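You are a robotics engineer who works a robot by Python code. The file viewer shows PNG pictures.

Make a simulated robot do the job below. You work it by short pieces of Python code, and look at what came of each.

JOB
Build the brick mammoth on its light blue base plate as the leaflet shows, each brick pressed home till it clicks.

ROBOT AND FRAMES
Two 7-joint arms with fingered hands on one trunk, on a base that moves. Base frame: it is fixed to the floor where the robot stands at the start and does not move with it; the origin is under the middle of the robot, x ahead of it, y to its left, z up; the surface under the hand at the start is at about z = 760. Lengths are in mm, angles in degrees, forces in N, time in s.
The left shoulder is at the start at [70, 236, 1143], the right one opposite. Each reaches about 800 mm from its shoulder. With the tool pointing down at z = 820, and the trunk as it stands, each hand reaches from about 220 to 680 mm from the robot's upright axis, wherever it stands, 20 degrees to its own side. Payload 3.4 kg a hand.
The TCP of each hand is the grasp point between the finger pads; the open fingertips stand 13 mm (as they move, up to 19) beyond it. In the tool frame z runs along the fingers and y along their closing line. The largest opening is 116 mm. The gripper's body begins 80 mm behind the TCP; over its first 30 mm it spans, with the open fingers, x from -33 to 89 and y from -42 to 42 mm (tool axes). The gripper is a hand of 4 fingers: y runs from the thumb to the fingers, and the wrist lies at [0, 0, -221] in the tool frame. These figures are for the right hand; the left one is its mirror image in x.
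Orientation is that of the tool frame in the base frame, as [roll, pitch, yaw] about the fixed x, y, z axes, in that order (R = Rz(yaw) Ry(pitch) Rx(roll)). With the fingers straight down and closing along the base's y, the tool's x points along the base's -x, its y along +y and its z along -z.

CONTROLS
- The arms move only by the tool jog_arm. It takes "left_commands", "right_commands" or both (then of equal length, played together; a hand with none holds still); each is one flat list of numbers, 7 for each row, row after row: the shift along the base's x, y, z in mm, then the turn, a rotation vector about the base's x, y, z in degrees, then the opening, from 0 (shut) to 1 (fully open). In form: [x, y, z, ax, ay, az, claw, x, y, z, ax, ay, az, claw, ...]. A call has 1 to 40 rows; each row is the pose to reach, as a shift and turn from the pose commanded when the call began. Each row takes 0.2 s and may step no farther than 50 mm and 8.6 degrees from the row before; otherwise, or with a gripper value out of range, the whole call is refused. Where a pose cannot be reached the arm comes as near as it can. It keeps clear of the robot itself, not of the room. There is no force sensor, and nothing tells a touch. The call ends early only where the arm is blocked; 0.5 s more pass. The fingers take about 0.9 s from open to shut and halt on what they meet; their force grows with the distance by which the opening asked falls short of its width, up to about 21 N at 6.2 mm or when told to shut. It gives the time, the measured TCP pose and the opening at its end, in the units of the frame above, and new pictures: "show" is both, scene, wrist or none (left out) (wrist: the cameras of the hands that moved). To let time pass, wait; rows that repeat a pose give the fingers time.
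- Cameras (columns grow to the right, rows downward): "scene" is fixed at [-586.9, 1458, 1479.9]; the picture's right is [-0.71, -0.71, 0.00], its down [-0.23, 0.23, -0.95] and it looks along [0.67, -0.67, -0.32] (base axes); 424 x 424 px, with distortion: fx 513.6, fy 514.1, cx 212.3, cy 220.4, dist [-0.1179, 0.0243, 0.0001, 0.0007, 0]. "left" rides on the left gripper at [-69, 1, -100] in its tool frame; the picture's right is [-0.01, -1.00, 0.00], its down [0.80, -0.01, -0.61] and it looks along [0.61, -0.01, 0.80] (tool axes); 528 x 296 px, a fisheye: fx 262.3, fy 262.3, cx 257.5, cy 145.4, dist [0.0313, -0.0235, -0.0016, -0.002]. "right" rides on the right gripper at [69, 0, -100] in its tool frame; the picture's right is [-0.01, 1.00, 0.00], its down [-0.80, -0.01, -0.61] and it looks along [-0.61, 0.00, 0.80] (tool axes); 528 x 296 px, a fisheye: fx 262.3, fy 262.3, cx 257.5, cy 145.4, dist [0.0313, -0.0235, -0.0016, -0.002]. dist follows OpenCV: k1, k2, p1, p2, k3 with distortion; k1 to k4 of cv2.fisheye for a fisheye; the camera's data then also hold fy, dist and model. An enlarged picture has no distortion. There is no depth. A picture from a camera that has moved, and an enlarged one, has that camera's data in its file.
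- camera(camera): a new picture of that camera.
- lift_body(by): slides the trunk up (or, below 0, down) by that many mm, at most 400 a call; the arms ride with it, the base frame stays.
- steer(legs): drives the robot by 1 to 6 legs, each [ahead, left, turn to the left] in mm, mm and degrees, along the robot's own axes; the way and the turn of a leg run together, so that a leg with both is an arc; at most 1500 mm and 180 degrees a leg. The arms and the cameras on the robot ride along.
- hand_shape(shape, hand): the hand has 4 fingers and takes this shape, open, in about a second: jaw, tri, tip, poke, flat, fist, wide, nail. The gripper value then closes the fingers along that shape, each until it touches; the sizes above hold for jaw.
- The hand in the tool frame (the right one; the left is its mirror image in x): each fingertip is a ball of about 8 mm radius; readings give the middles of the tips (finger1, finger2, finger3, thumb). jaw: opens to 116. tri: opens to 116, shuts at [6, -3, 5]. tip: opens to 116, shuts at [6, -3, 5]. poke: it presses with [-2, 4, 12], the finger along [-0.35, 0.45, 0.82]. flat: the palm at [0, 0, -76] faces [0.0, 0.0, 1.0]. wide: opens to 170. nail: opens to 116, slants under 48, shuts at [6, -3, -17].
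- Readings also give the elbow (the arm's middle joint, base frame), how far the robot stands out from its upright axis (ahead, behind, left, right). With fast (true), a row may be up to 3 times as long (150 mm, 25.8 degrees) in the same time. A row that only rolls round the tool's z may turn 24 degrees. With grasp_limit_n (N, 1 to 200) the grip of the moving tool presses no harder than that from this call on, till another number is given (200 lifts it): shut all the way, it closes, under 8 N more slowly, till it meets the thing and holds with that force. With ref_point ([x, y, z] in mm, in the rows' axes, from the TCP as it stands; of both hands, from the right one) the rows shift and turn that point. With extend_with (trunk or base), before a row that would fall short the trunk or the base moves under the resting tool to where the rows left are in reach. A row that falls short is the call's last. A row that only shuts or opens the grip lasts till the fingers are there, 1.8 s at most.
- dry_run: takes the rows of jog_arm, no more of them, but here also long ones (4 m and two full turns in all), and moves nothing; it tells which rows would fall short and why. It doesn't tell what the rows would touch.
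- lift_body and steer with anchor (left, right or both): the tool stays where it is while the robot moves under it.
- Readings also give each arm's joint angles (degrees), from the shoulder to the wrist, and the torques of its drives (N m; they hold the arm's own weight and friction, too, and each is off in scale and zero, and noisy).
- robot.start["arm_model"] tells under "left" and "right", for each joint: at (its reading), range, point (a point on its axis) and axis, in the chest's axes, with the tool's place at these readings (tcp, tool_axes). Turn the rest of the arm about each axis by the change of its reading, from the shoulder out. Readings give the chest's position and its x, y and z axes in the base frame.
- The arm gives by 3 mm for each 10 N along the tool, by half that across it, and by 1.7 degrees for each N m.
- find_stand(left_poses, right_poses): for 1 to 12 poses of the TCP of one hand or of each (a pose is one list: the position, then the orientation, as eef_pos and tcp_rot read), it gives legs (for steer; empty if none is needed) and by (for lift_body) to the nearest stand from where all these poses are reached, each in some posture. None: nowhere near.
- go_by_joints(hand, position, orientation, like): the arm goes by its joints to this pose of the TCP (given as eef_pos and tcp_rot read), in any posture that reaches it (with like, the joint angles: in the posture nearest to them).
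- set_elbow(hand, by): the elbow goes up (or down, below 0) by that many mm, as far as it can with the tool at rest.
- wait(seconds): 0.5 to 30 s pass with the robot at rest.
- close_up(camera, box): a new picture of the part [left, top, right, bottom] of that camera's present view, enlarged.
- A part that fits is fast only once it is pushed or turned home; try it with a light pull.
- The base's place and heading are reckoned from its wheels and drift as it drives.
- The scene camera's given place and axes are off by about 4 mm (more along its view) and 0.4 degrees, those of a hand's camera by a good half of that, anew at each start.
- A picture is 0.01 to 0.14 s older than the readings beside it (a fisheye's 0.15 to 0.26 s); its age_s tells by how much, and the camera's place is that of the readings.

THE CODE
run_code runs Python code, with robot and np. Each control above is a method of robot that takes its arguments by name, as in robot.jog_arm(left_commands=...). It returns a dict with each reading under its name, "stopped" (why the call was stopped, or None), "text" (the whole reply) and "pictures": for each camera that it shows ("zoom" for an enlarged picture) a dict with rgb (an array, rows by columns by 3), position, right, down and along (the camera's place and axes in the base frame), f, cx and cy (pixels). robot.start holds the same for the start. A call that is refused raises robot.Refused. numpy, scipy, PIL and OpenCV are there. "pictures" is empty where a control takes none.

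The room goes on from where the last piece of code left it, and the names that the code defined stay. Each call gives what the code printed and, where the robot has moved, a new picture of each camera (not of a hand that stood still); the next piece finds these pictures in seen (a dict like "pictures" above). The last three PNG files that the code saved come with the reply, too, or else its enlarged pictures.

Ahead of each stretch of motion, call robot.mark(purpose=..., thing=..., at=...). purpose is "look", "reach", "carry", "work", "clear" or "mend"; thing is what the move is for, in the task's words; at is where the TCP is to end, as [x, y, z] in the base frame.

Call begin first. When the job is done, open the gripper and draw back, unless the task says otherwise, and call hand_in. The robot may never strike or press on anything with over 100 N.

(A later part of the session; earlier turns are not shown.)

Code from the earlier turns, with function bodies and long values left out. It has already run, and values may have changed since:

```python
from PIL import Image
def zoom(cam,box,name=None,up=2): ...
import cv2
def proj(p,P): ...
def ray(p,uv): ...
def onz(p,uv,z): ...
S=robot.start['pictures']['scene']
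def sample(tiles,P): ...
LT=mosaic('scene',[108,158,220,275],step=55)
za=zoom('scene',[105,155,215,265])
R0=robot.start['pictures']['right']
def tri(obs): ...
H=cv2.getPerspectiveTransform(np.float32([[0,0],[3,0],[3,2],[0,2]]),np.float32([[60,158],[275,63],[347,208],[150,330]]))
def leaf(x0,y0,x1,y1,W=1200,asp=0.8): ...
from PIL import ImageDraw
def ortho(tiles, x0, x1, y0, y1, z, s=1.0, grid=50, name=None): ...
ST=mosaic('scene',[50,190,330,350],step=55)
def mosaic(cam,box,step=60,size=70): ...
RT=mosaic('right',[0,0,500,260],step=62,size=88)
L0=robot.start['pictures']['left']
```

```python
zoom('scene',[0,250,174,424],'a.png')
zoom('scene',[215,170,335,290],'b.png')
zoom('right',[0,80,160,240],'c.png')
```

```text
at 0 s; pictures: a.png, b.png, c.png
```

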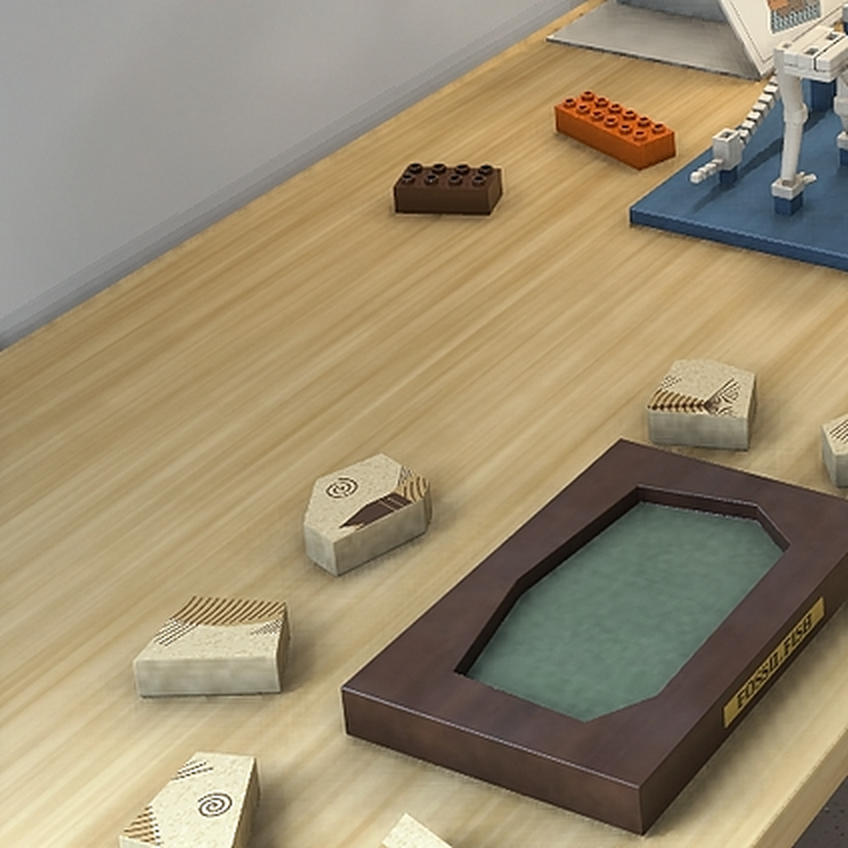

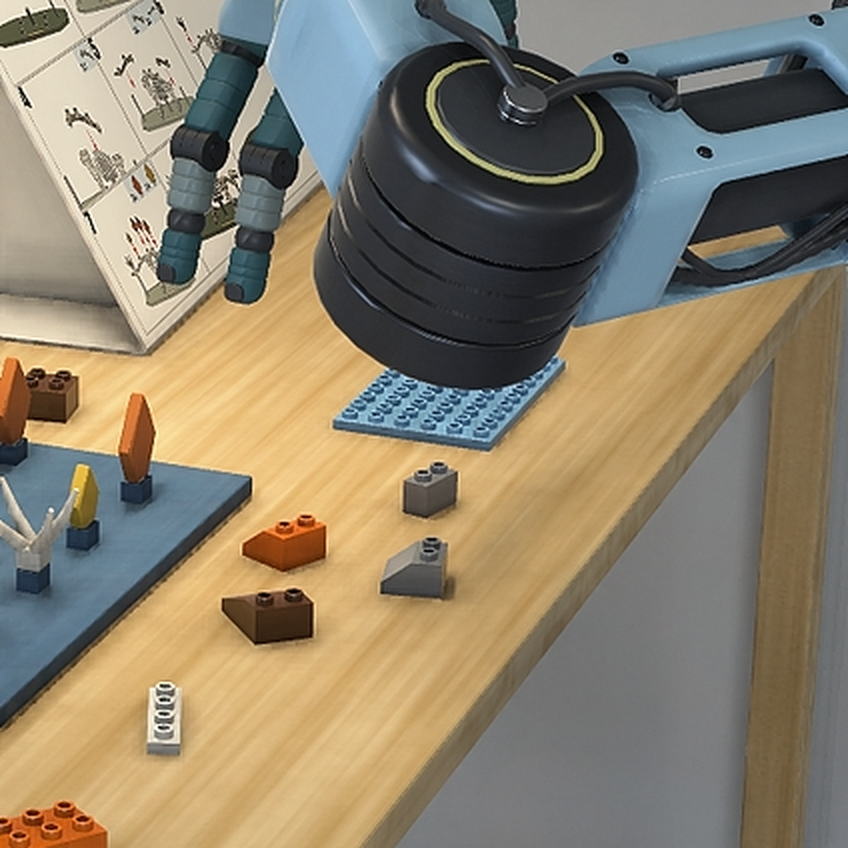

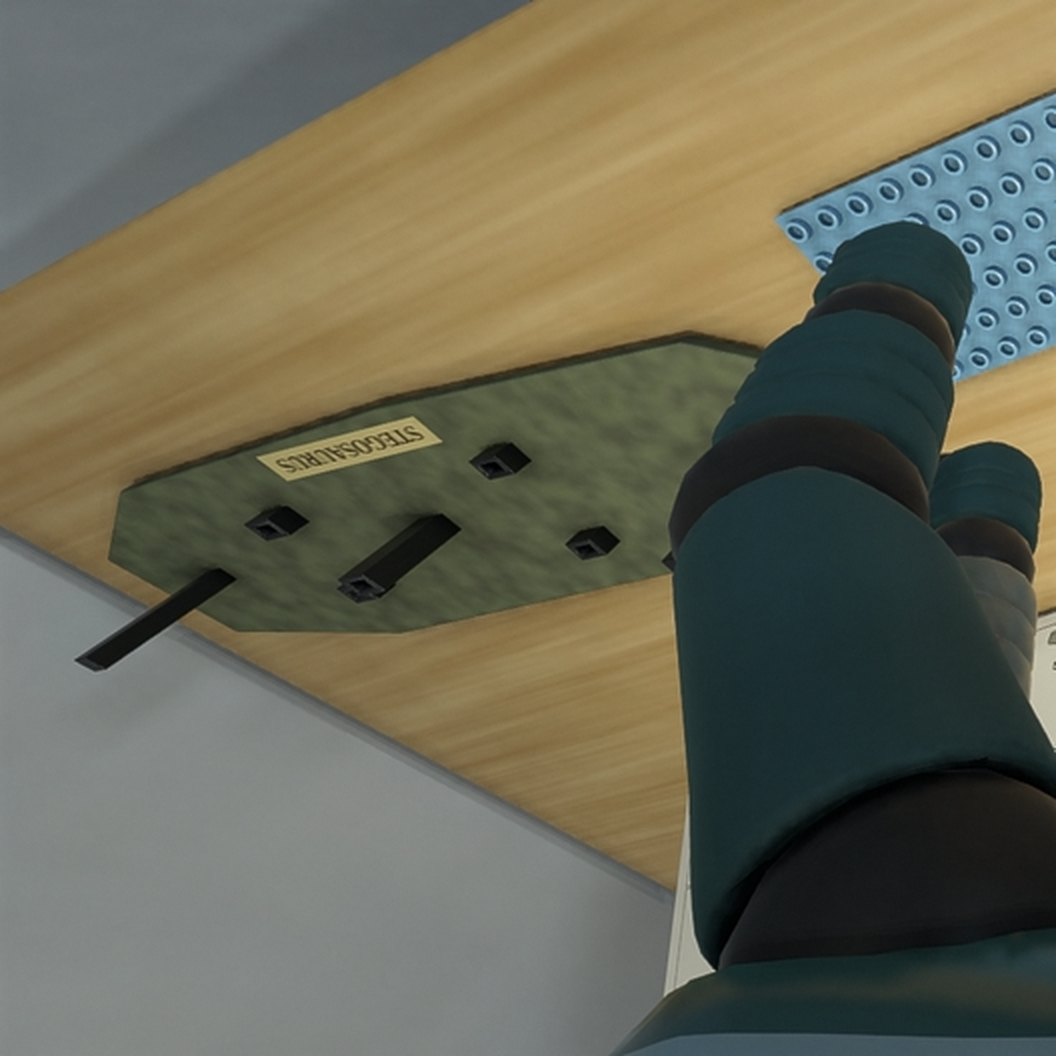

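```python
zoom('scene',[125,235,195,305],'a.png')
zoom('scene',[170,205,240,275],'b.png')
zoom('right',[420,70,528,178],'c.png')
```

```text
at 0 s; pictures: a.png, b.png, c.png
```

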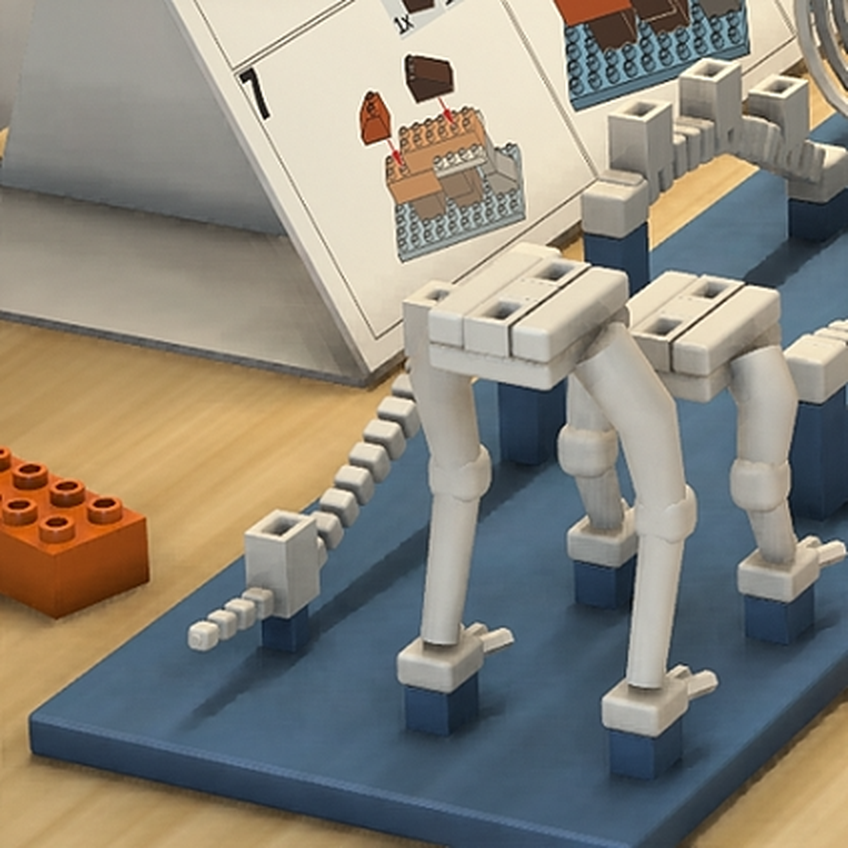

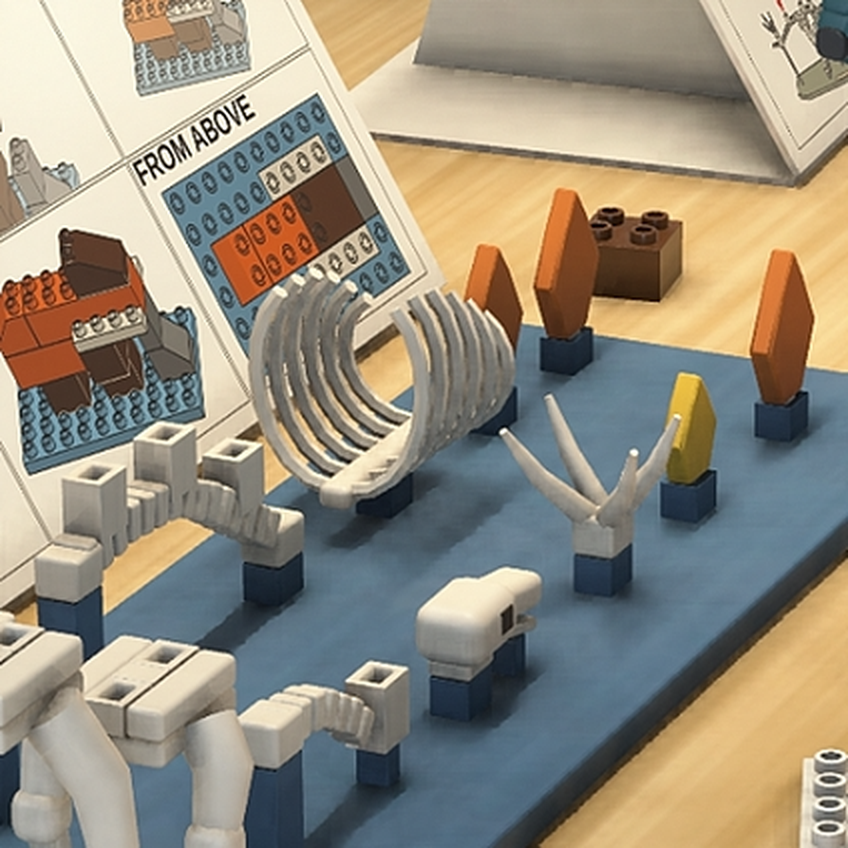

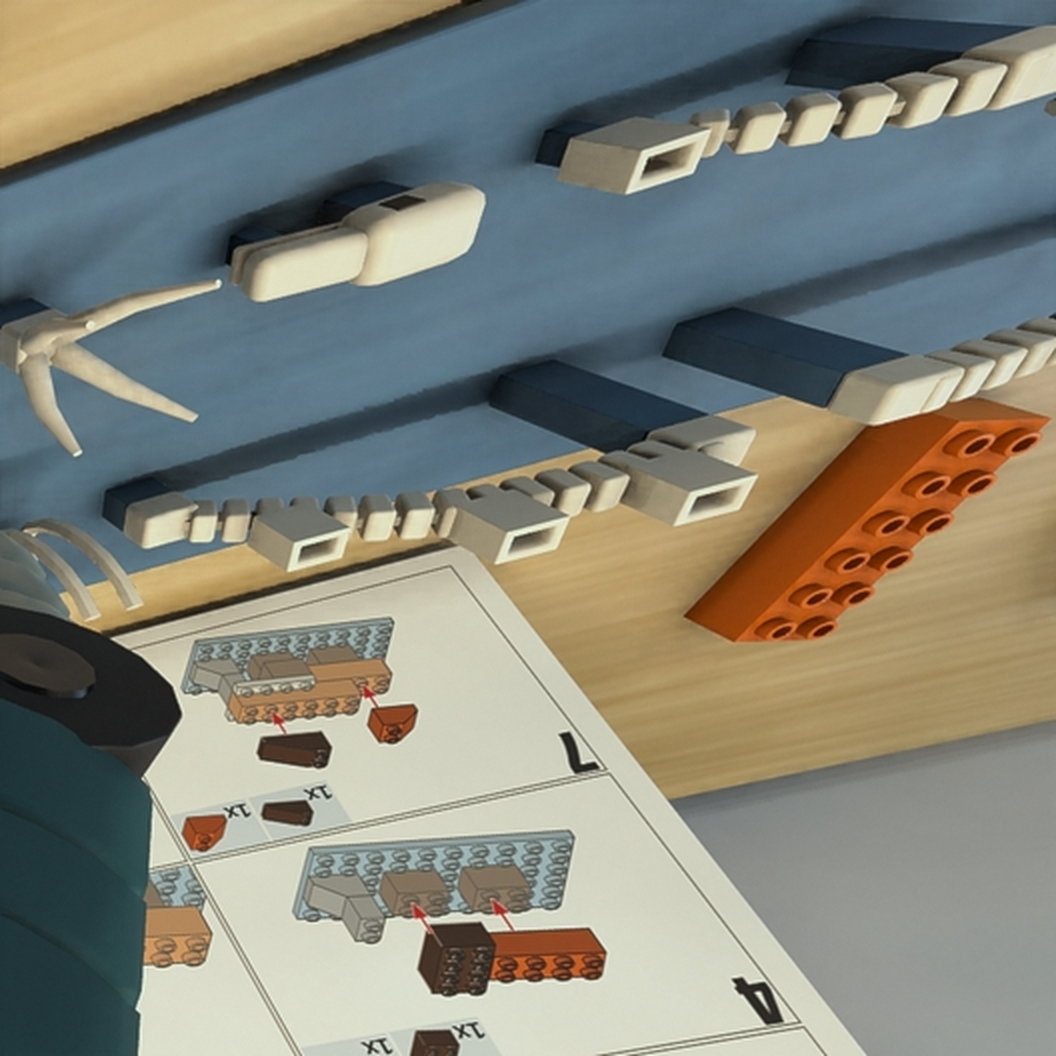

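```python
zoom('left',[0,0,150,150],'a.png')
zoom('left',[130,0,280,150],'b.png')
zoom('right',[170,120,320,270],'c.png')
```

```text
at 0 s; pictures: a.png, b.png, c.png
```

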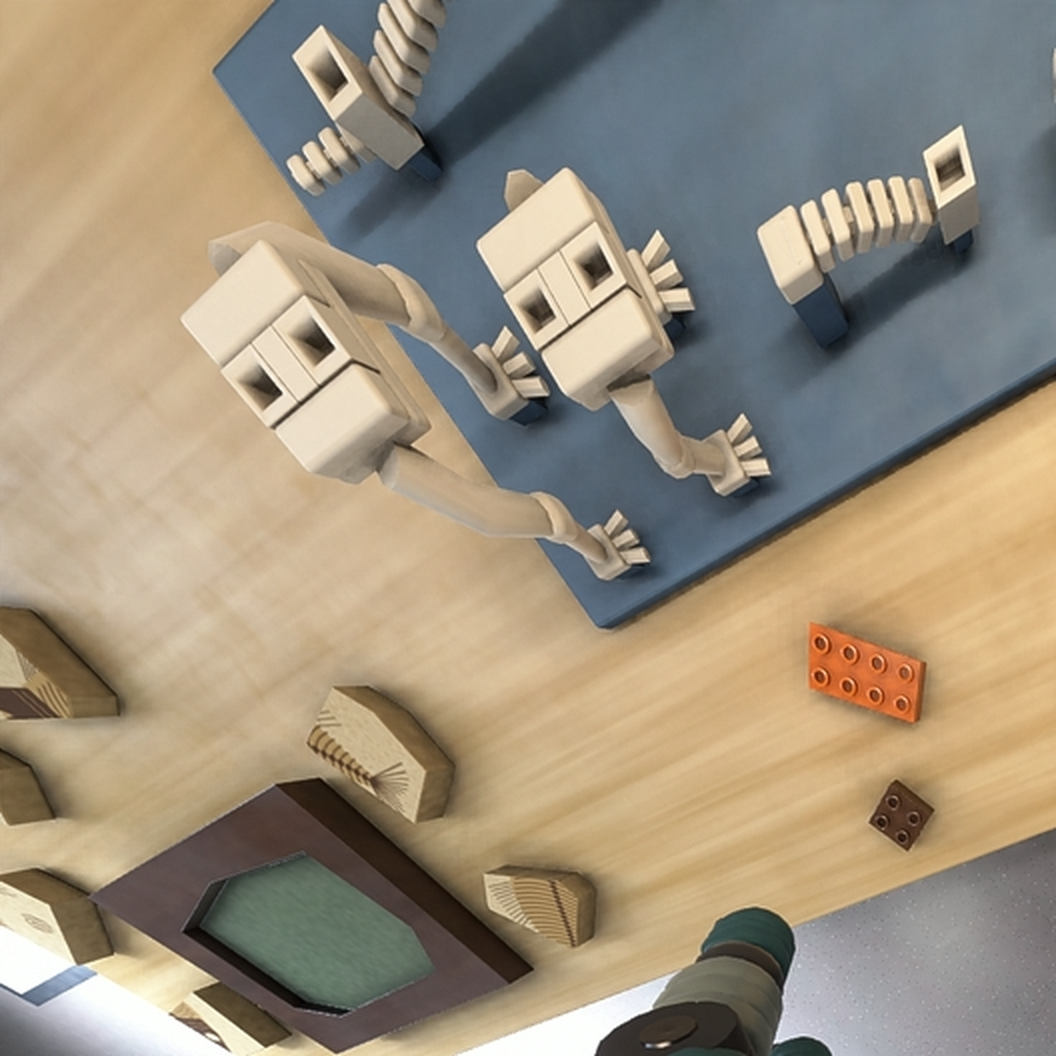

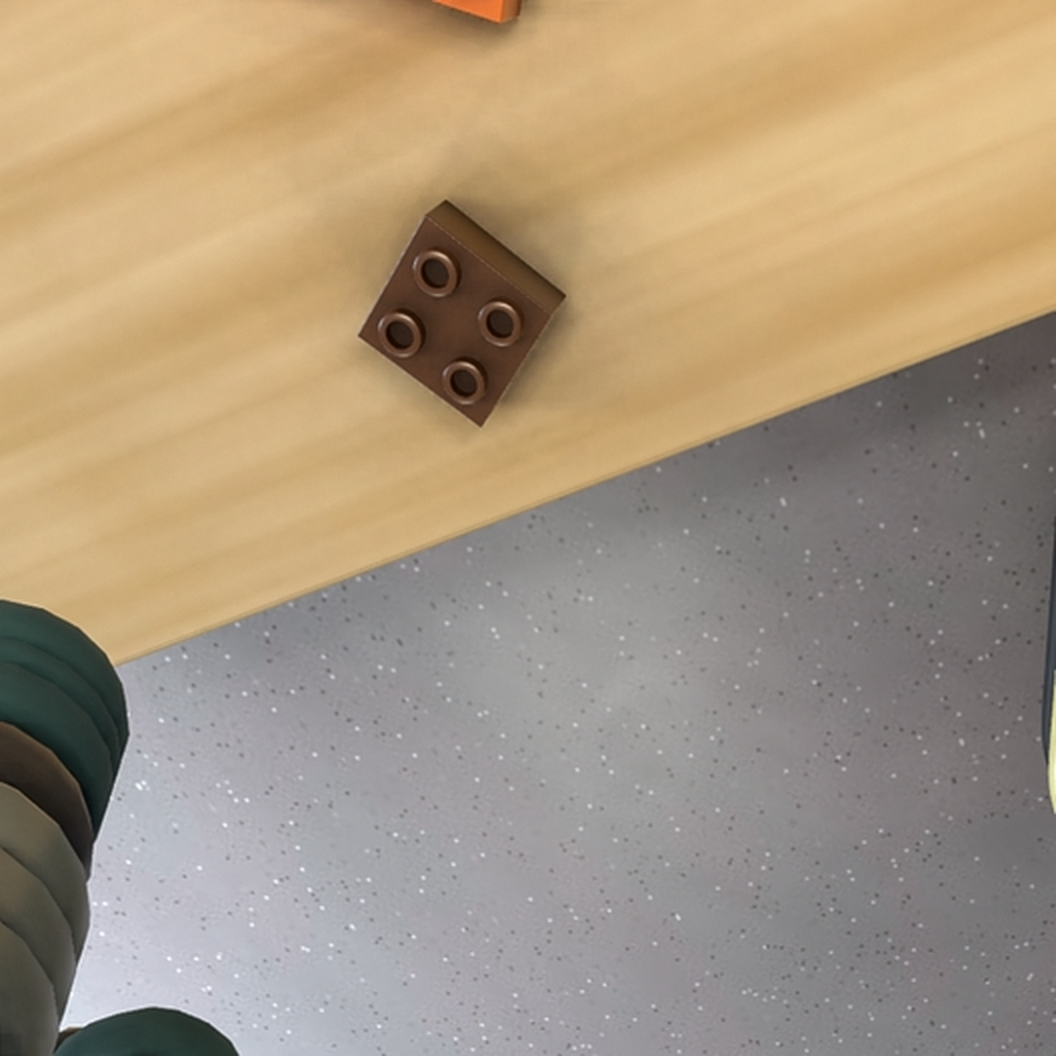

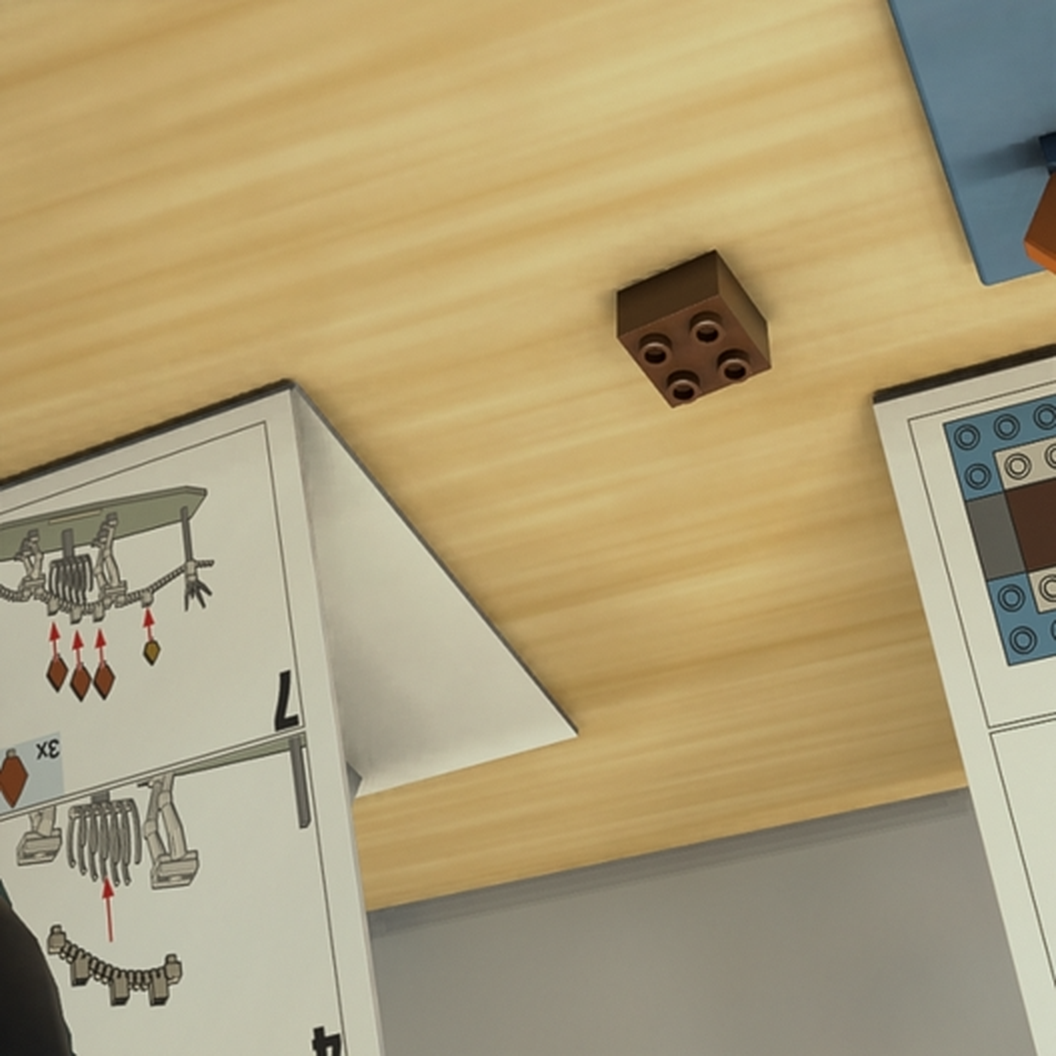

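```python
def zat(cam,P,size=50,name=None,up=2,base=None):
    p=base if base is not None else robot.camera(camera=cam)['pictures'][cam]
    u,v=proj(p,P)[0];W,Hh=(424,424) if cam=='scene' else (528,296)
    l=int(round(np.clip(u-size/2,0,W-size)));t=int(round(np.clip(v-size/2,0,Hh-size)))
    return zoom(cam,[l,t,l+size,t+size],name,up)
z1=zat('right',[558,-30,770],50,'a.png',base=R0)
z2=zat('right',[630,-130,770],60,'b.png',base=R0)
z3=zat('scene',[465,287,770],40,'c.png',base=S)
for z in (z1,z2,z3):print(z['f'],z['cx'],z['cy'],z['along'])
```

```text
1969.7 377.2 1246.2 [ 0.6069 -0.0059 -0.7948]
1916.9 919.1 840.4 [ 0.6069 -0.0059 -0.7948]
5423.7 -59.8 -301.8 [ 0.6696 -0.6687 -0.3231]
at 0 s; pictures: a.png, b.png, c.png
```

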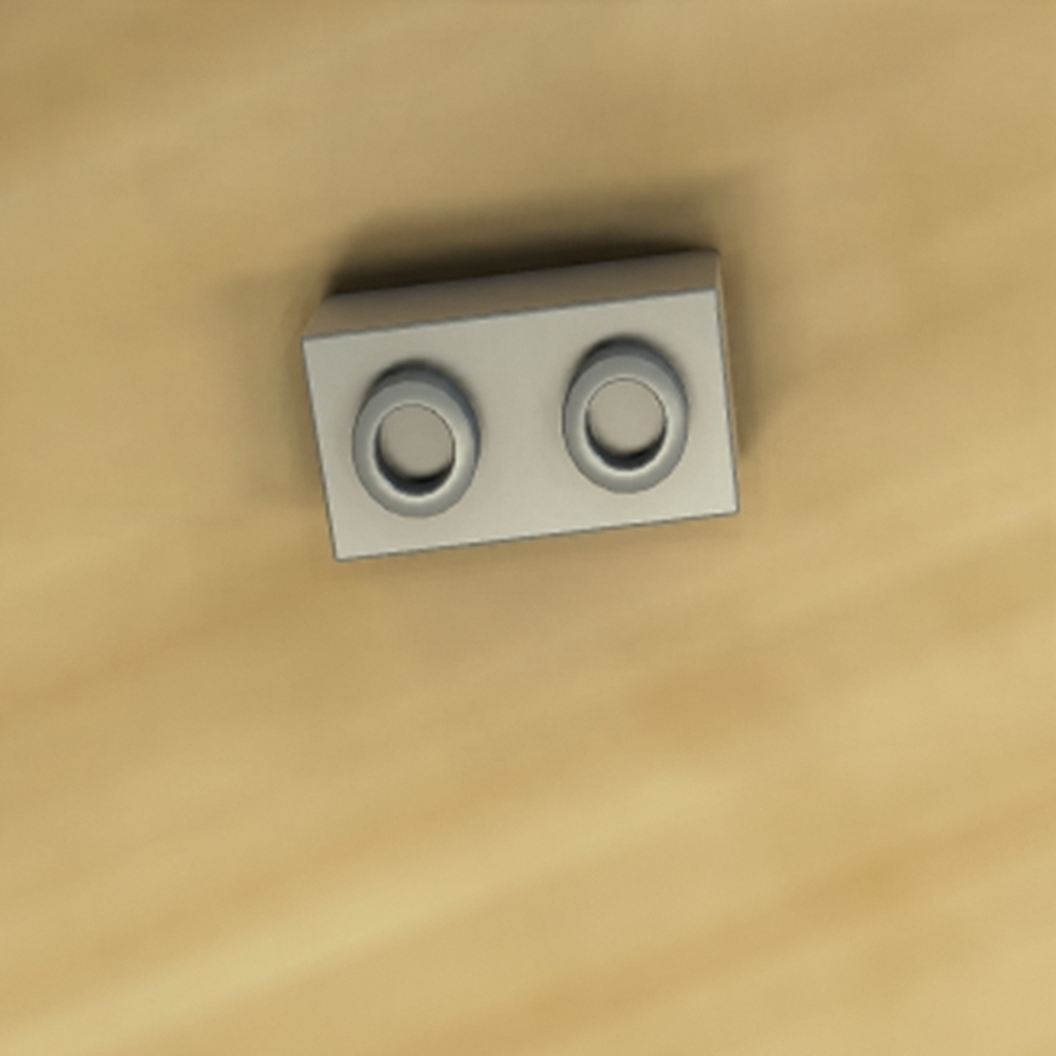

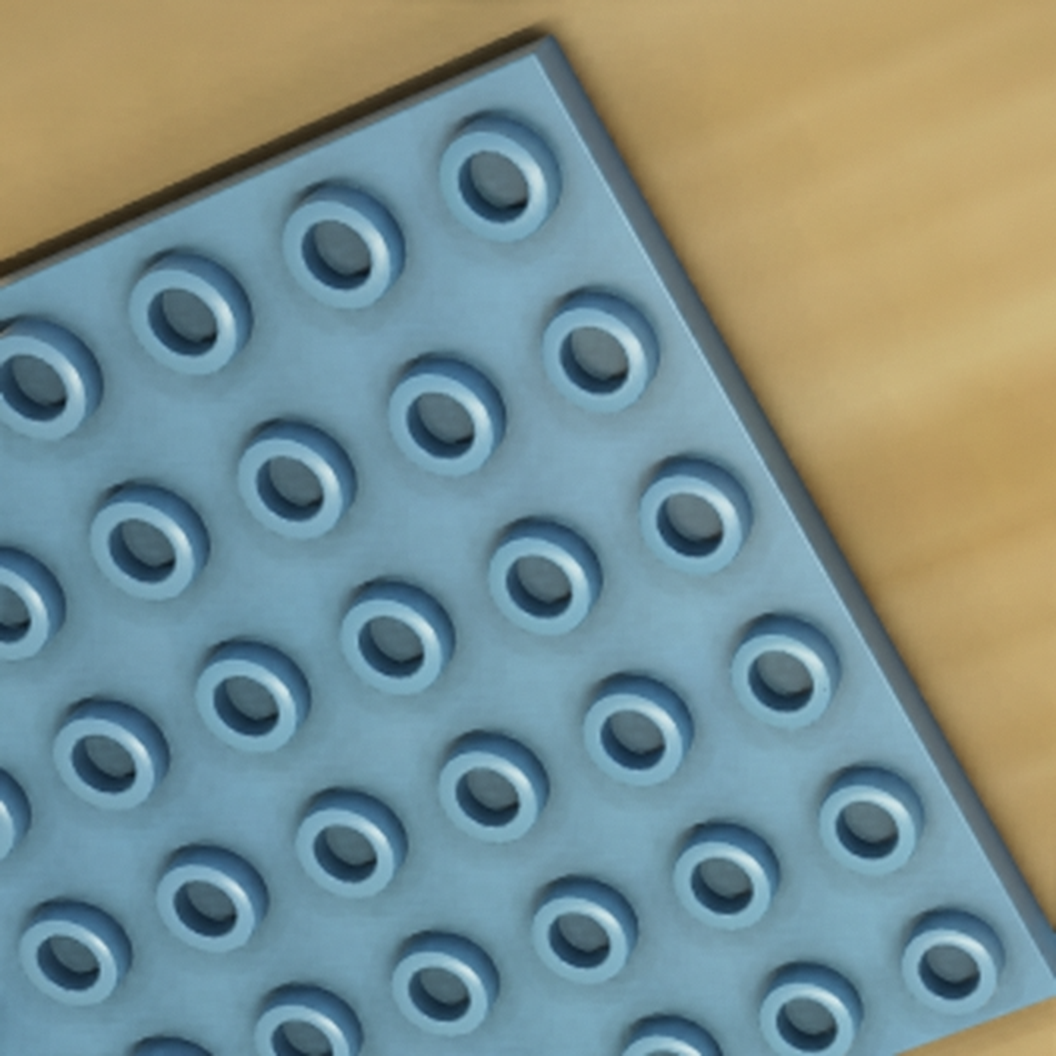

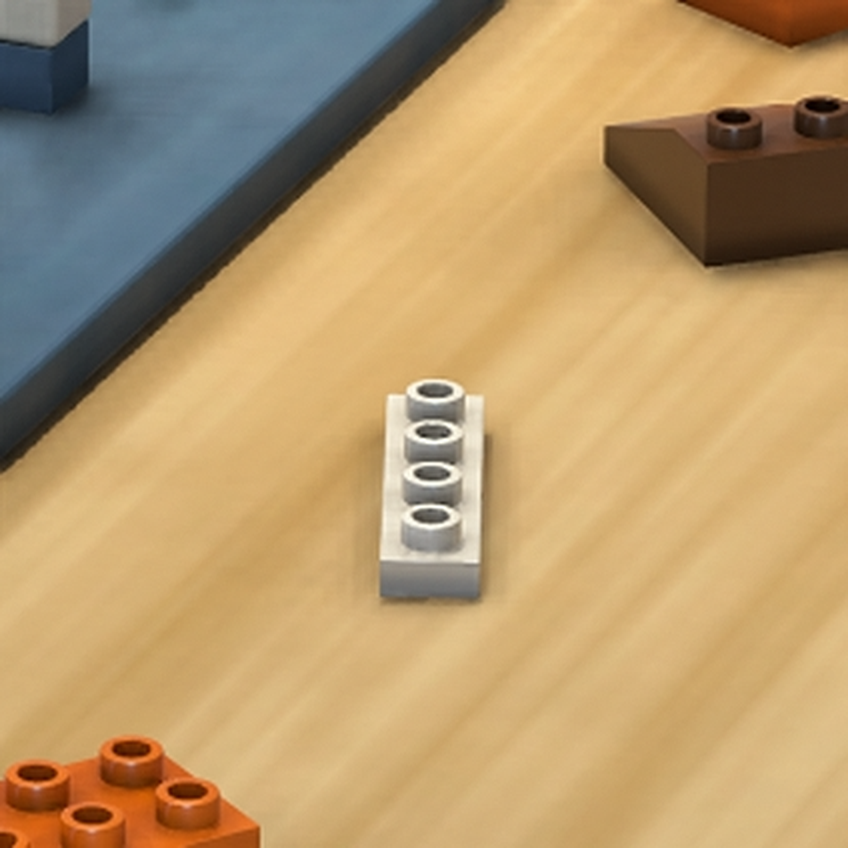

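```python
from scipy.spatial.transform import Rotation as Rot
from scipy.optimize import least_squares
from scipy.ndimage import map_coordinates, gaussian_filter
PIT=16.0;GAP=0.1;SR=4.75;SI=3.0;SH=4.5
def Tm(p=(0,0,0),R=None,yaw=None):
    T=np.eye(4);T[:3,3]=p
    if yaw is not None:T[:3,:3]=Rot.from_euler('z',yaw,degrees=True).as_matrix()
    if R is not None:T[:3,:3]=R
    return T
def ap(T,P):return np.asarray(P,float)@T[:3,:3].T+T[:3,3]
inv=np.linalg.inv
def eul(T):return Rot.from_matrix(T[:3,:3]).as_euler('xyz',degrees=True)
def show(T):return np.round(T[:3,3],2).tolist(),np.round(eul(T),2).tolist()
class Model:
    def __init__(s,nx,ny,h,slope=False,lip=6.4):
        s.nx,s.ny,s.h,s.slope=nx,ny,h,slope
        a=nx*PIT/2-GAP;b=ny*PIT/2-GAP;s.a,s.b=a,b
        prof=[(-a,0),(a,0),(a,h),(-a,h)] if not slope else [(-a,0),(a,0),(a,lip),(-nx*PIT/2+PIT,h),(-a,h)]
        n=len(prof);s.planes=[];s.edges=[]
        for i in range(n):
            p,q=np.array(prof[i]),np.array(prof[(i+1)%n]);d=q-p;nn=np.array([d[1],0,-d[0]]);nn=nn/np.linalg.norm(nn)
            s.planes.append((nn,nn@np.array([p[0],0,p[1]])))
            s.edges.append(((p[0],-b,p[1]),(p[0],b,p[1])))
            for y in(-b,b):s.edges.append(((p[0],y,p[1]),(q[0],y,q[1])))
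        s.planes+= [(np.array([0,1.,0]),b),(np.array([0,-1.,0]),b)]
        s.studs=np.array([[(i-(nx-1)/2)*PIT,(j-(ny-1)/2)*PIT,h] for i in range(1 if slope else nx) for j in range(ny)])
    def samples(s,cam,step=1.0,studs=True):
        P=[];D=[];K=[]
        for p,q in s.edges:
            p=np.array(p,float);q=np.array(q,float);L=np.linalg.norm(q-p);m=max(int((L-2)/step),2)
            for t in np.linspace(1/L,1-1/L,m):P.append(p+(q-p)*t);D.append((q-p)/L);K.append(1 if (p[2]==0 and q[2]==0) else 0)
        if studs:
            m=int(2*np.pi*SR/step/1.3)
            for c in s.studs:
                for r_ in (SR,SI):
                    for an in np.linspace(0,2*np.pi,m,endpoint=False):
                        P.append(c+[r_*np.cos(an),r_*np.sin(an),SH]);D.append([-np.sin(an),np.cos(an),0]);K.append(2 if r_==SR else 3)
                an0=np.arctan2(cam[1]-c[1],cam[0]-c[0])
                for an in (an0+np.pi/2,an0-np.pi/2):
                    for zz in (1,2,3):P.append(c+[SR*np.cos(an),SR*np.sin(an),zz]);D.append([0,0,1]);K.append(4)
        return np.array(P),np.array(D,float),np.array(K)
    def blocks(s,P,cam,eps=0.08):
        d=cam-P;t0=np.zeros(len(P));t1=np.ones(len(P))
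        for n,o in s.planes:
            den=d@n;num=o-eps-P@n
            with np.errstate(divide='ignore',invalid='ignore'):t=num/den
            t1=np.where(den>0,np.minimum(t1,t),t1);t0=np.where(den<0,np.maximum(t0,t),t0)
        hit=t0<t1
        with np.errstate(divide='ignore',invalid='ignore'):
            ta=(s.h-P[:,2])/d[:,2];tb=(s.h+SH-eps-P[:,2])/d[:,2]
        lo=np.maximum(np.minimum(ta,tb),0);hi=np.minimum(np.maximum(ta,tb),1)
        dd=(d[:,:2]**2).sum(1)
        for c in s.studs:
            e=c[:2]-P[:,:2];t=np.clip((e*d[:,:2]).sum(1)/dd,lo,np.maximum(hi,lo))
            hit|=(lo<hi)&(np.linalg.norm(e-t[:,None]*d[:,:2],axis=1)<SR-0.3)
        return hit
M={'plate':Model(10,6,6.4),'b22':Model(2,2,19.2),'b24':Model(4,2,19.2),'b26':Model(6,2,19.2),'b12':Model(1,2,19.2),
   's22':Model(2,2,19.2,True),'s23':Model(3,2,19.2,True),'p14':Model(4,1,6.4)}
def vis(mod,T,p,occ=(),step=1.0,studs=True):
    cam=ap(inv(T),p['position']);P,D,K=mod.samples(cam,step,studs)
    ok=~mod.blocks(P,cam)
    W=ap(T,P)
    for m2,T2 in occ:
        Ti=inv(T2);ok&=~m2.blocks(ap(Ti,W),ap(Ti,p['position']))
    uv=proj(p,W);h,w=p['rgb'].shape[:2]
    ok&=(uv[:,0]>3)&(uv[:,0]<w-4)&(uv[:,1]>3)&(uv[:,1]<h-4)
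    if 'mask' in p:
        ok[ok]&=~p['mask'][uv[ok,1].astype(int),uv[ok,0].astype(int)]
    return P[ok],D[ok],K[ok]
def grads(p,sig):
    key=('g',sig)
    if key not in p:
        im=np.sqrt(p['rgb'].astype(np.float32)/255)
        g=cv2.GaussianBlur(im,(0,0),sig)
        p[key]=(cv2.Sobel(g,cv2.CV_32F,1,0,ksize=3)/8*sig,cv2.Sobel(g,cv2.CV_32F,0,1,ksize=3)/8*sig)
    return p[key]
def gsamp(p,sig,uv,nrm):
    gx,gy=grads(p,sig);sh=uv.shape[:-1]
    u=uv[...,0].reshape(sh[0],-1).astype(np.float32);v=uv[...,1].reshape(sh[0],-1).astype(np.float32)
    a=cv2.remap(gx,u,v,cv2.INTER_LINEAR).reshape(sh+(3,));b=cv2.remap(gy,u,v,cv2.INTER_LINEAR).reshape(sh+(3,))
    return np.linalg.norm(a*nrm[...,0:1]+b*nrm[...,1:2],axis=-1)
def uvn(p,T,P,D):
    uv=proj(p,ap(T,P));t=proj(p,ap(T,P+0.1*D))-uv;t/=np.linalg.norm(t,axis=1,keepdims=True)+1e-9
    return uv,np.c_[-t[:,1],t[:,0]]
def dT(x):return Tm(x[:3],R=Rot.from_rotvec(np.radians(x[3:6])).as_matrix())
def coarse(mod,T,p,rng=8,yr=10,occ=(),st=1.0,ys=2.0,studs=True):
    P,D,K=vis(mod,T,p,occ,1.5,studs);best=(-1,None)
    ppm=p['f']/np.linalg.norm(T[:3,3]-p['position']);sig=round(max(1.0,ppm*st*0.45),1)
    g=np.arange(-rng,rng+.01,st);off=np.array([[a,b,0] for a in g for b in g])
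    for yw in np.arange(-yr,yr+.01,ys):
        T1=T@Tm(yaw=yw);uv,n=uvn(p,T1,P,D);W=ap(T1,P)
        U=proj(p,(W[None]+(off@T[:3,:3].T)[:,None]).reshape(-1,3)).reshape(len(off),len(P),2)
        sc=np.sqrt(gsamp(p,sig,U,n[None])).mean(1);i=sc.argmax()
        if sc[i]>best[0]:T2=T1.copy();T2[:3,3]+=T[:3,:3]@off[i];best=(sc[i],T2)
    return best[1]
def matches(mod,T,p,occ,rmm,step=0.7,studs=True,thr=0.004):
    P,D,K=vis(mod,T,p,occ,step,studs)
    if len(P)==0:return P,np.zeros((0,2)),np.zeros((0,2)),np.zeros(0),K
    uv,n=uvn(p,T,P,D);ppm=p['f']/np.linalg.norm(T[:3,3]-p['position'])
    r=max(rmm*ppm,2.0);o=np.linspace(-r,r,41)
    G=gsamp(p,1.2,uv[:,None]+o[None,:,None]*n[:,None],n[:,None])
    pk=(G[:,1:-1]>=G[:,:-2])&(G[:,1:-1]>=G[:,2:])
    Sx=np.where(pk,G[:,1:-1]*np.exp(-0.5*(o[1:-1]/r*1.3)**2),0);i=Sx.argmax(1)+1;ar=np.arange(len(P))
    g0,g1,g2=G[ar,i-1],G[ar,i],G[ar,i+1];sub=0.5*(g0-g2)/np.minimum(g0-2*g1+g2,-1e-9)
    d=o[i]+np.clip(sub,-1,1)*(o[1]-o[0]);ok=(Sx.max(1)>0)&(g1>thr)
    w=np.minimum(g1/0.02,1)**0.5*np.where(K==1,0.6,1)
    return P[ok],(uv+d[:,None]*n)[ok],n[ok],w[ok],K[ok]
def fit(mod,T,pics,dof=(0,1,5),occ=(),sched=(1.5,1.0,0.7,0.5,0.4),studs=True,verbose=True,prior=None):
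    if isinstance(pics,dict):pics=[pics]
    dof=list(dof)
    for rmm in sched:
        ms=[(p,)+matches(mod,T,p,occ,rmm,studs=studs) for p in pics]
        def res(x):
            y=np.zeros(6);y[dof]=x;T1=T@dT(y)
            return np.concatenate([((proj(p,ap(T1,P))-q)*n).sum(1)*w for p,P,q,n,w,K in ms if len(P)])
        s=least_squares(res,np.zeros(len(dof)),loss='cauchy',f_scale=0.7)
        y=np.zeros(6);y[dof]=s.x;T=T@dT(y)
    if verbose:print('fit',show(T),'n',len(s.fun),'med px',round(float(np.median(abs(s.fun))),2))
    return T
def overlay(p,items,name=None,up=2,occ=()):
    im=cv2.resize(p['rgb'],None,fx=up,fy=up,interpolation=cv2.INTER_CUBIC)
    cols=[(255,0,0),(0,255,0),(255,0,255),(0,255,255),(255,255,0)]
    for k,(mod,T) in enumerate(items):
        oc=[it for j,it in enumerate(items) if j!=k]+list(occ)
        P,D,K=vis(mod,T,p,oc,0.7)
        if len(P)==0:continue
        for u,v in (proj(p,ap(T,P))+0.5)*up-0.5:
            cv2.circle(im,(int(round(u*8)),int(round(v*8))),8,cols[k%5],-1,cv2.LINE_AA,3)
    if name:Image.fromarray(im).save(name)
    return im
T=Tm([553,-30,760],yaw=0)
T=coarse(M['b12'],T,z1,8,14);T=fit(M['b12'],T,z1,dof=(0,1,2,5));overlay(z1,[(M['b12'],T)],'a.png');Tg12=T
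zp=zat('right',[650,-180,770],110,base=R0)
c=onz(z2,[[493/2,186/2],[950/2,967/2],[40/2,390/2]],770.9);print(c,np.linalg.norm(c[0]-c[1])/5,np.linalg.norm(c[0]-c[2])/3)
yaw=np.degrees(np.arctan2(*(c[1]-c[0])[[1,0]]))-90
T=Tm(yaw=yaw);T[:3,3]=c[0]-T[:3,:3]@[-72,-40,10.9]
T=fit(M['plate'],T,[z2,zp],dof=(0,1,2,5));overlay(zp,[(M['plate'],T)],'b.png');Tpl=T
overlay(z2,[(M['plate'],T)],'c.png');
```

```text
fit ([558.55, -31.49, 749.4], [0.0, 0.0, 5.21]) n 385 med px 0.67
[[ 597.08219439 -129.18209971  770.9       ]
 [ 671.22211502 -101.02991819  770.9       ]
 [ 614.20415375 -173.23347734  770.9       ]] 15.860987554689729 15.753960218690322
fit ([660.61, -183.43, 757.72], [0.0, 0.0, -69.43]) n 6550 med px 0.5
at 0 s; pictures: a.png, b.png, c.png
```

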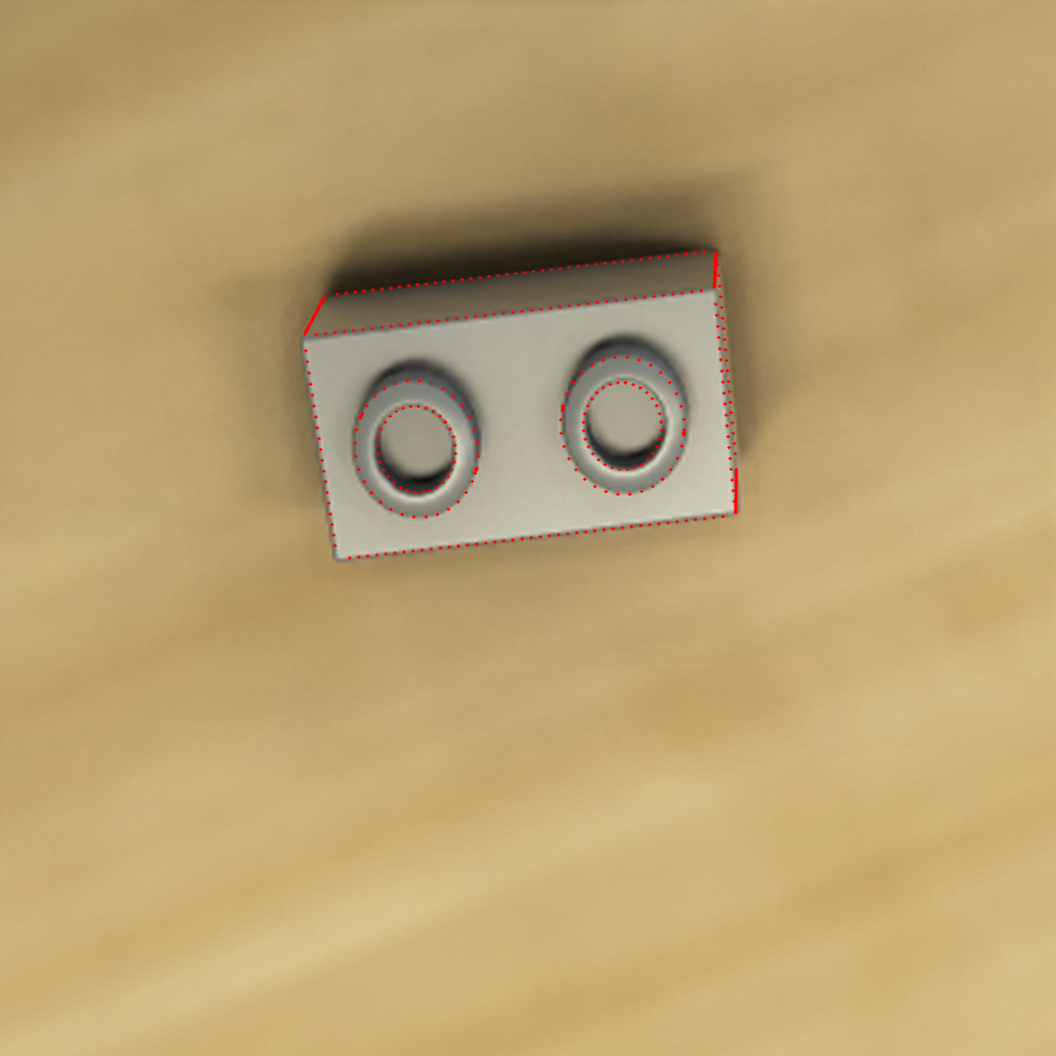

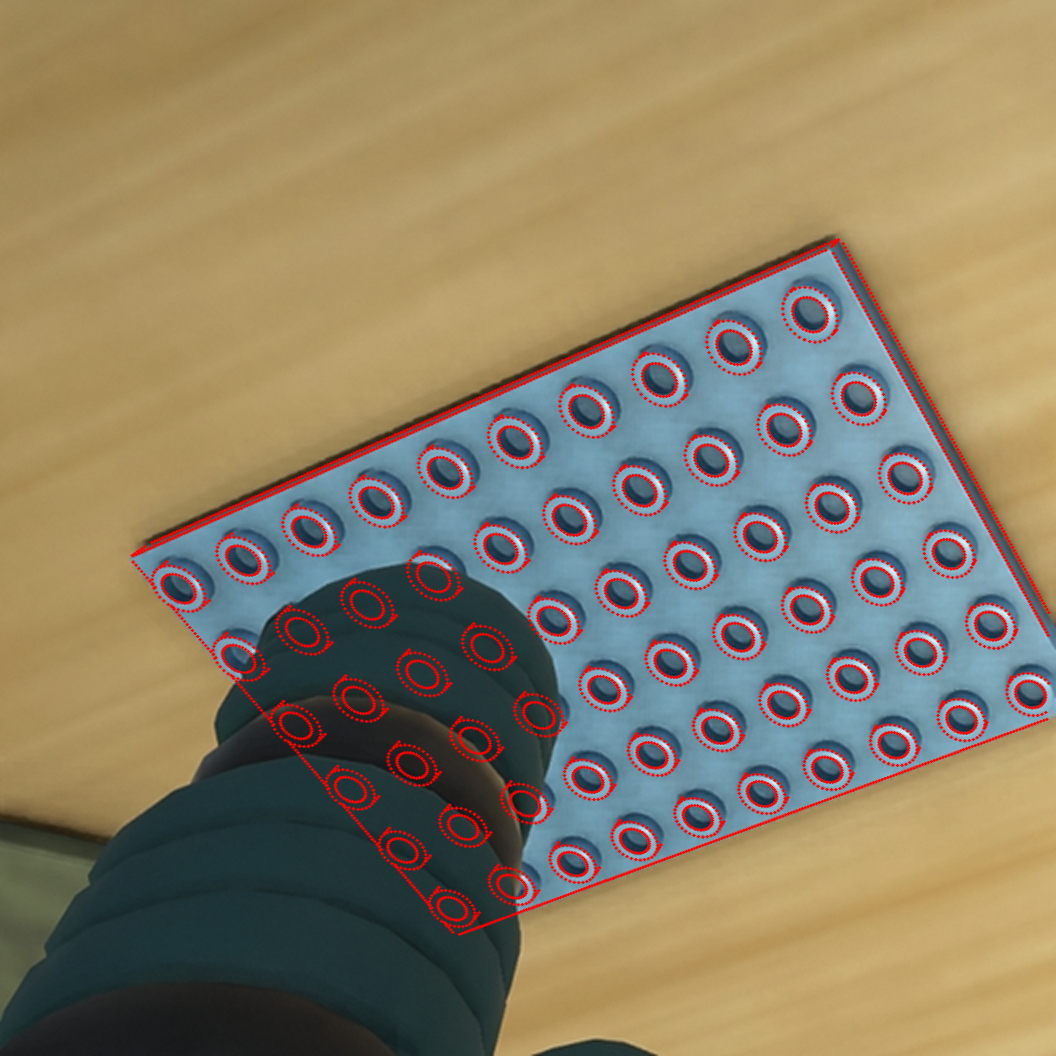

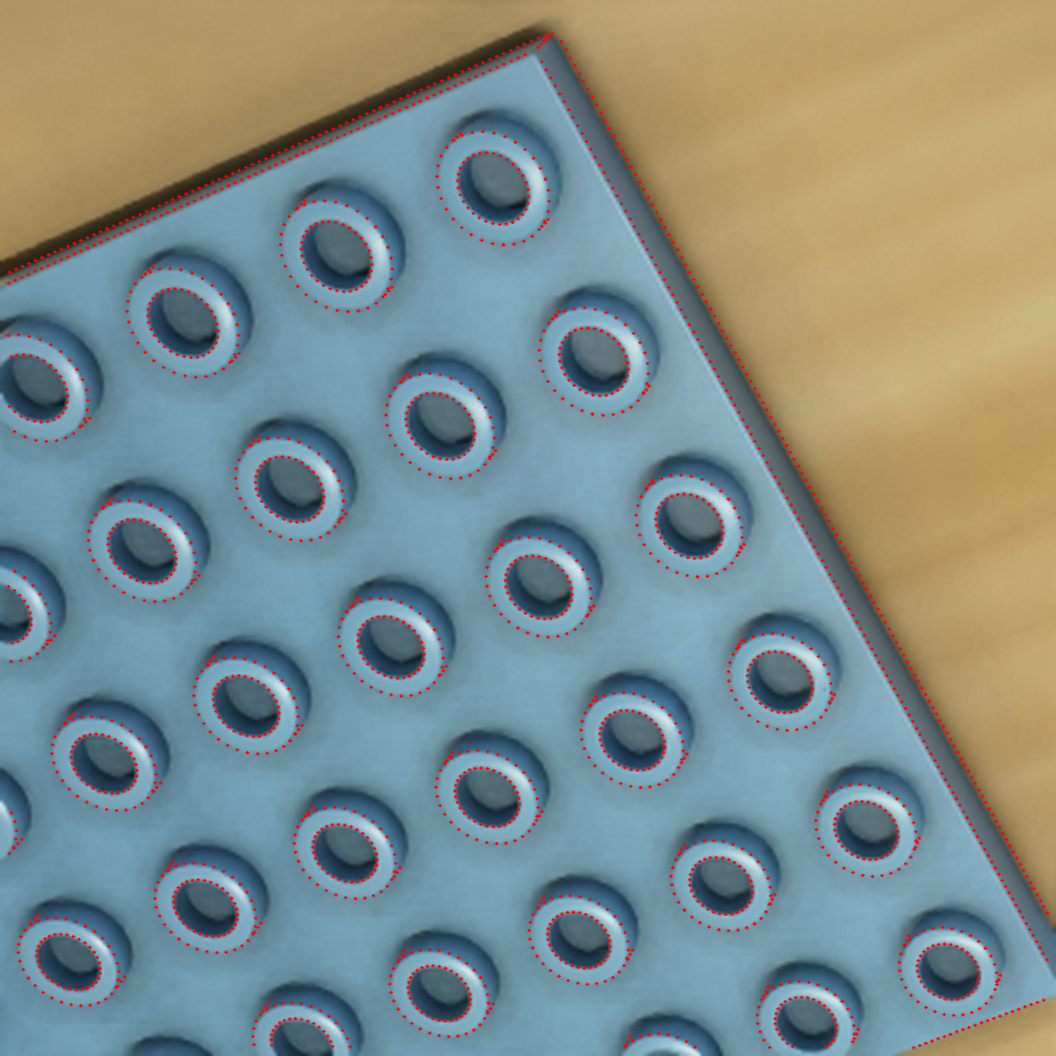

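```python
def shapeJ(mod,P,K):
    J=np.zeros((len(P),3,7)) # gap,SR,SI,SH,hbrick,hplate,lip
    e=K<2
    J[:,0,0]=-np.sign(P[:,0])*(abs(abs(P[:,0])-mod.a)<1e-6)*e
    J[:,1,0]=-np.sign(P[:,1])*(abs(abs(P[:,1])-mod.b)<1e-6)*e
    i=np.linalg.norm(P[:,None,:2]-mod.studs[None,:,:2],axis=2).argmin(1);r=P[:,:2]-mod.studs[i,:2];r/=np.linalg.norm(r,axis=1,keepdims=True)
    J[:,:2,1]=r*((K==2)|(K==4))[:,None];J[:,:2,2]=r*(K==3)[:,None];J[:,2,3]=(K==2)|(K==3)
    top=P[:,2]>=mod.h-1e-6
    J[:,2,4 if mod.h>10 else 5]=top
    if mod.slope:
        x0=-mod.nx*8+16;J[:,2,6]=np.where((P[:,0]>x0)&(P[:,2]>LIP-1e-6)&e,(P[:,0]-x0)/(mod.a-x0),0)
    return J
LIP=6.4
def rebuild():
    global M
    M={'plate':Model(10,6,HP),'b22':Model(2,2,HB),'b24':Model(4,2,HB),'b26':Model(6,2,HB),'b12':Model(1,2,HB),
   's22':Model(2,2,HB,True,LIP),'s23':Model(3,2,HB,True,LIP),'p14':Model(4,1,HP)}
HP=6.4;HB=19.2;GAP=0.3;SR=4.55;rebuild()
ZT=757.7
obs=[]
def add(key,cam,base,xy,yaw,size,rng=8,yr=16):
    p=zat(cam,[xy[0],xy[1],770],size,base=base)
    T=coarse(M[key],Tm([xy[0],xy[1],ZT],yaw=yaw),p,rng,yr);T=fit(M[key],T,p)
    obs.append([key,T,p]);return overlay(p,[(M[key],T)],up=1)
ims=[add('b12','right',R0,(557,-31),5,50),add('s22','right',R0,(567,83),-3,50),add('b22','right',R0,(815,5),30,45),
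 add('b22','left',L0,(322,437),35,50),add('s23','right',R0,(515,160),-30,70),add('p14','right',R0,(465,287),-45,110)]
Image.fromarray(np.vstack([np.hstack(ims[:3]),np.hstack(ims[3:])])).save('a.png')
```

```text
fit ([557.19, -31.05, 757.7], [0.0, 0.0, 5.62]) n 384 med px 0.67
fit ([567.71, 80.82, 757.7], [0.0, 0.0, -5.35]) n 461 med px 0.61
fit ([818.67, 4.41, 757.7], [0.0, 0.0, 29.13]) n 575 med px 0.42
fit ([322.41, 434.71, 757.7], [0.0, 0.0, 51.18]) n 588 med px 0.35
fit ([514.37, 157.19, 757.7], [0.0, 0.0, -27.44]) n 218 med px 0.32
fit ([467.36, 285.68, 757.7], [0.0, 0.0, -48.52]) n 584 med px 0.34
at 0 s; pictures: a.png
```

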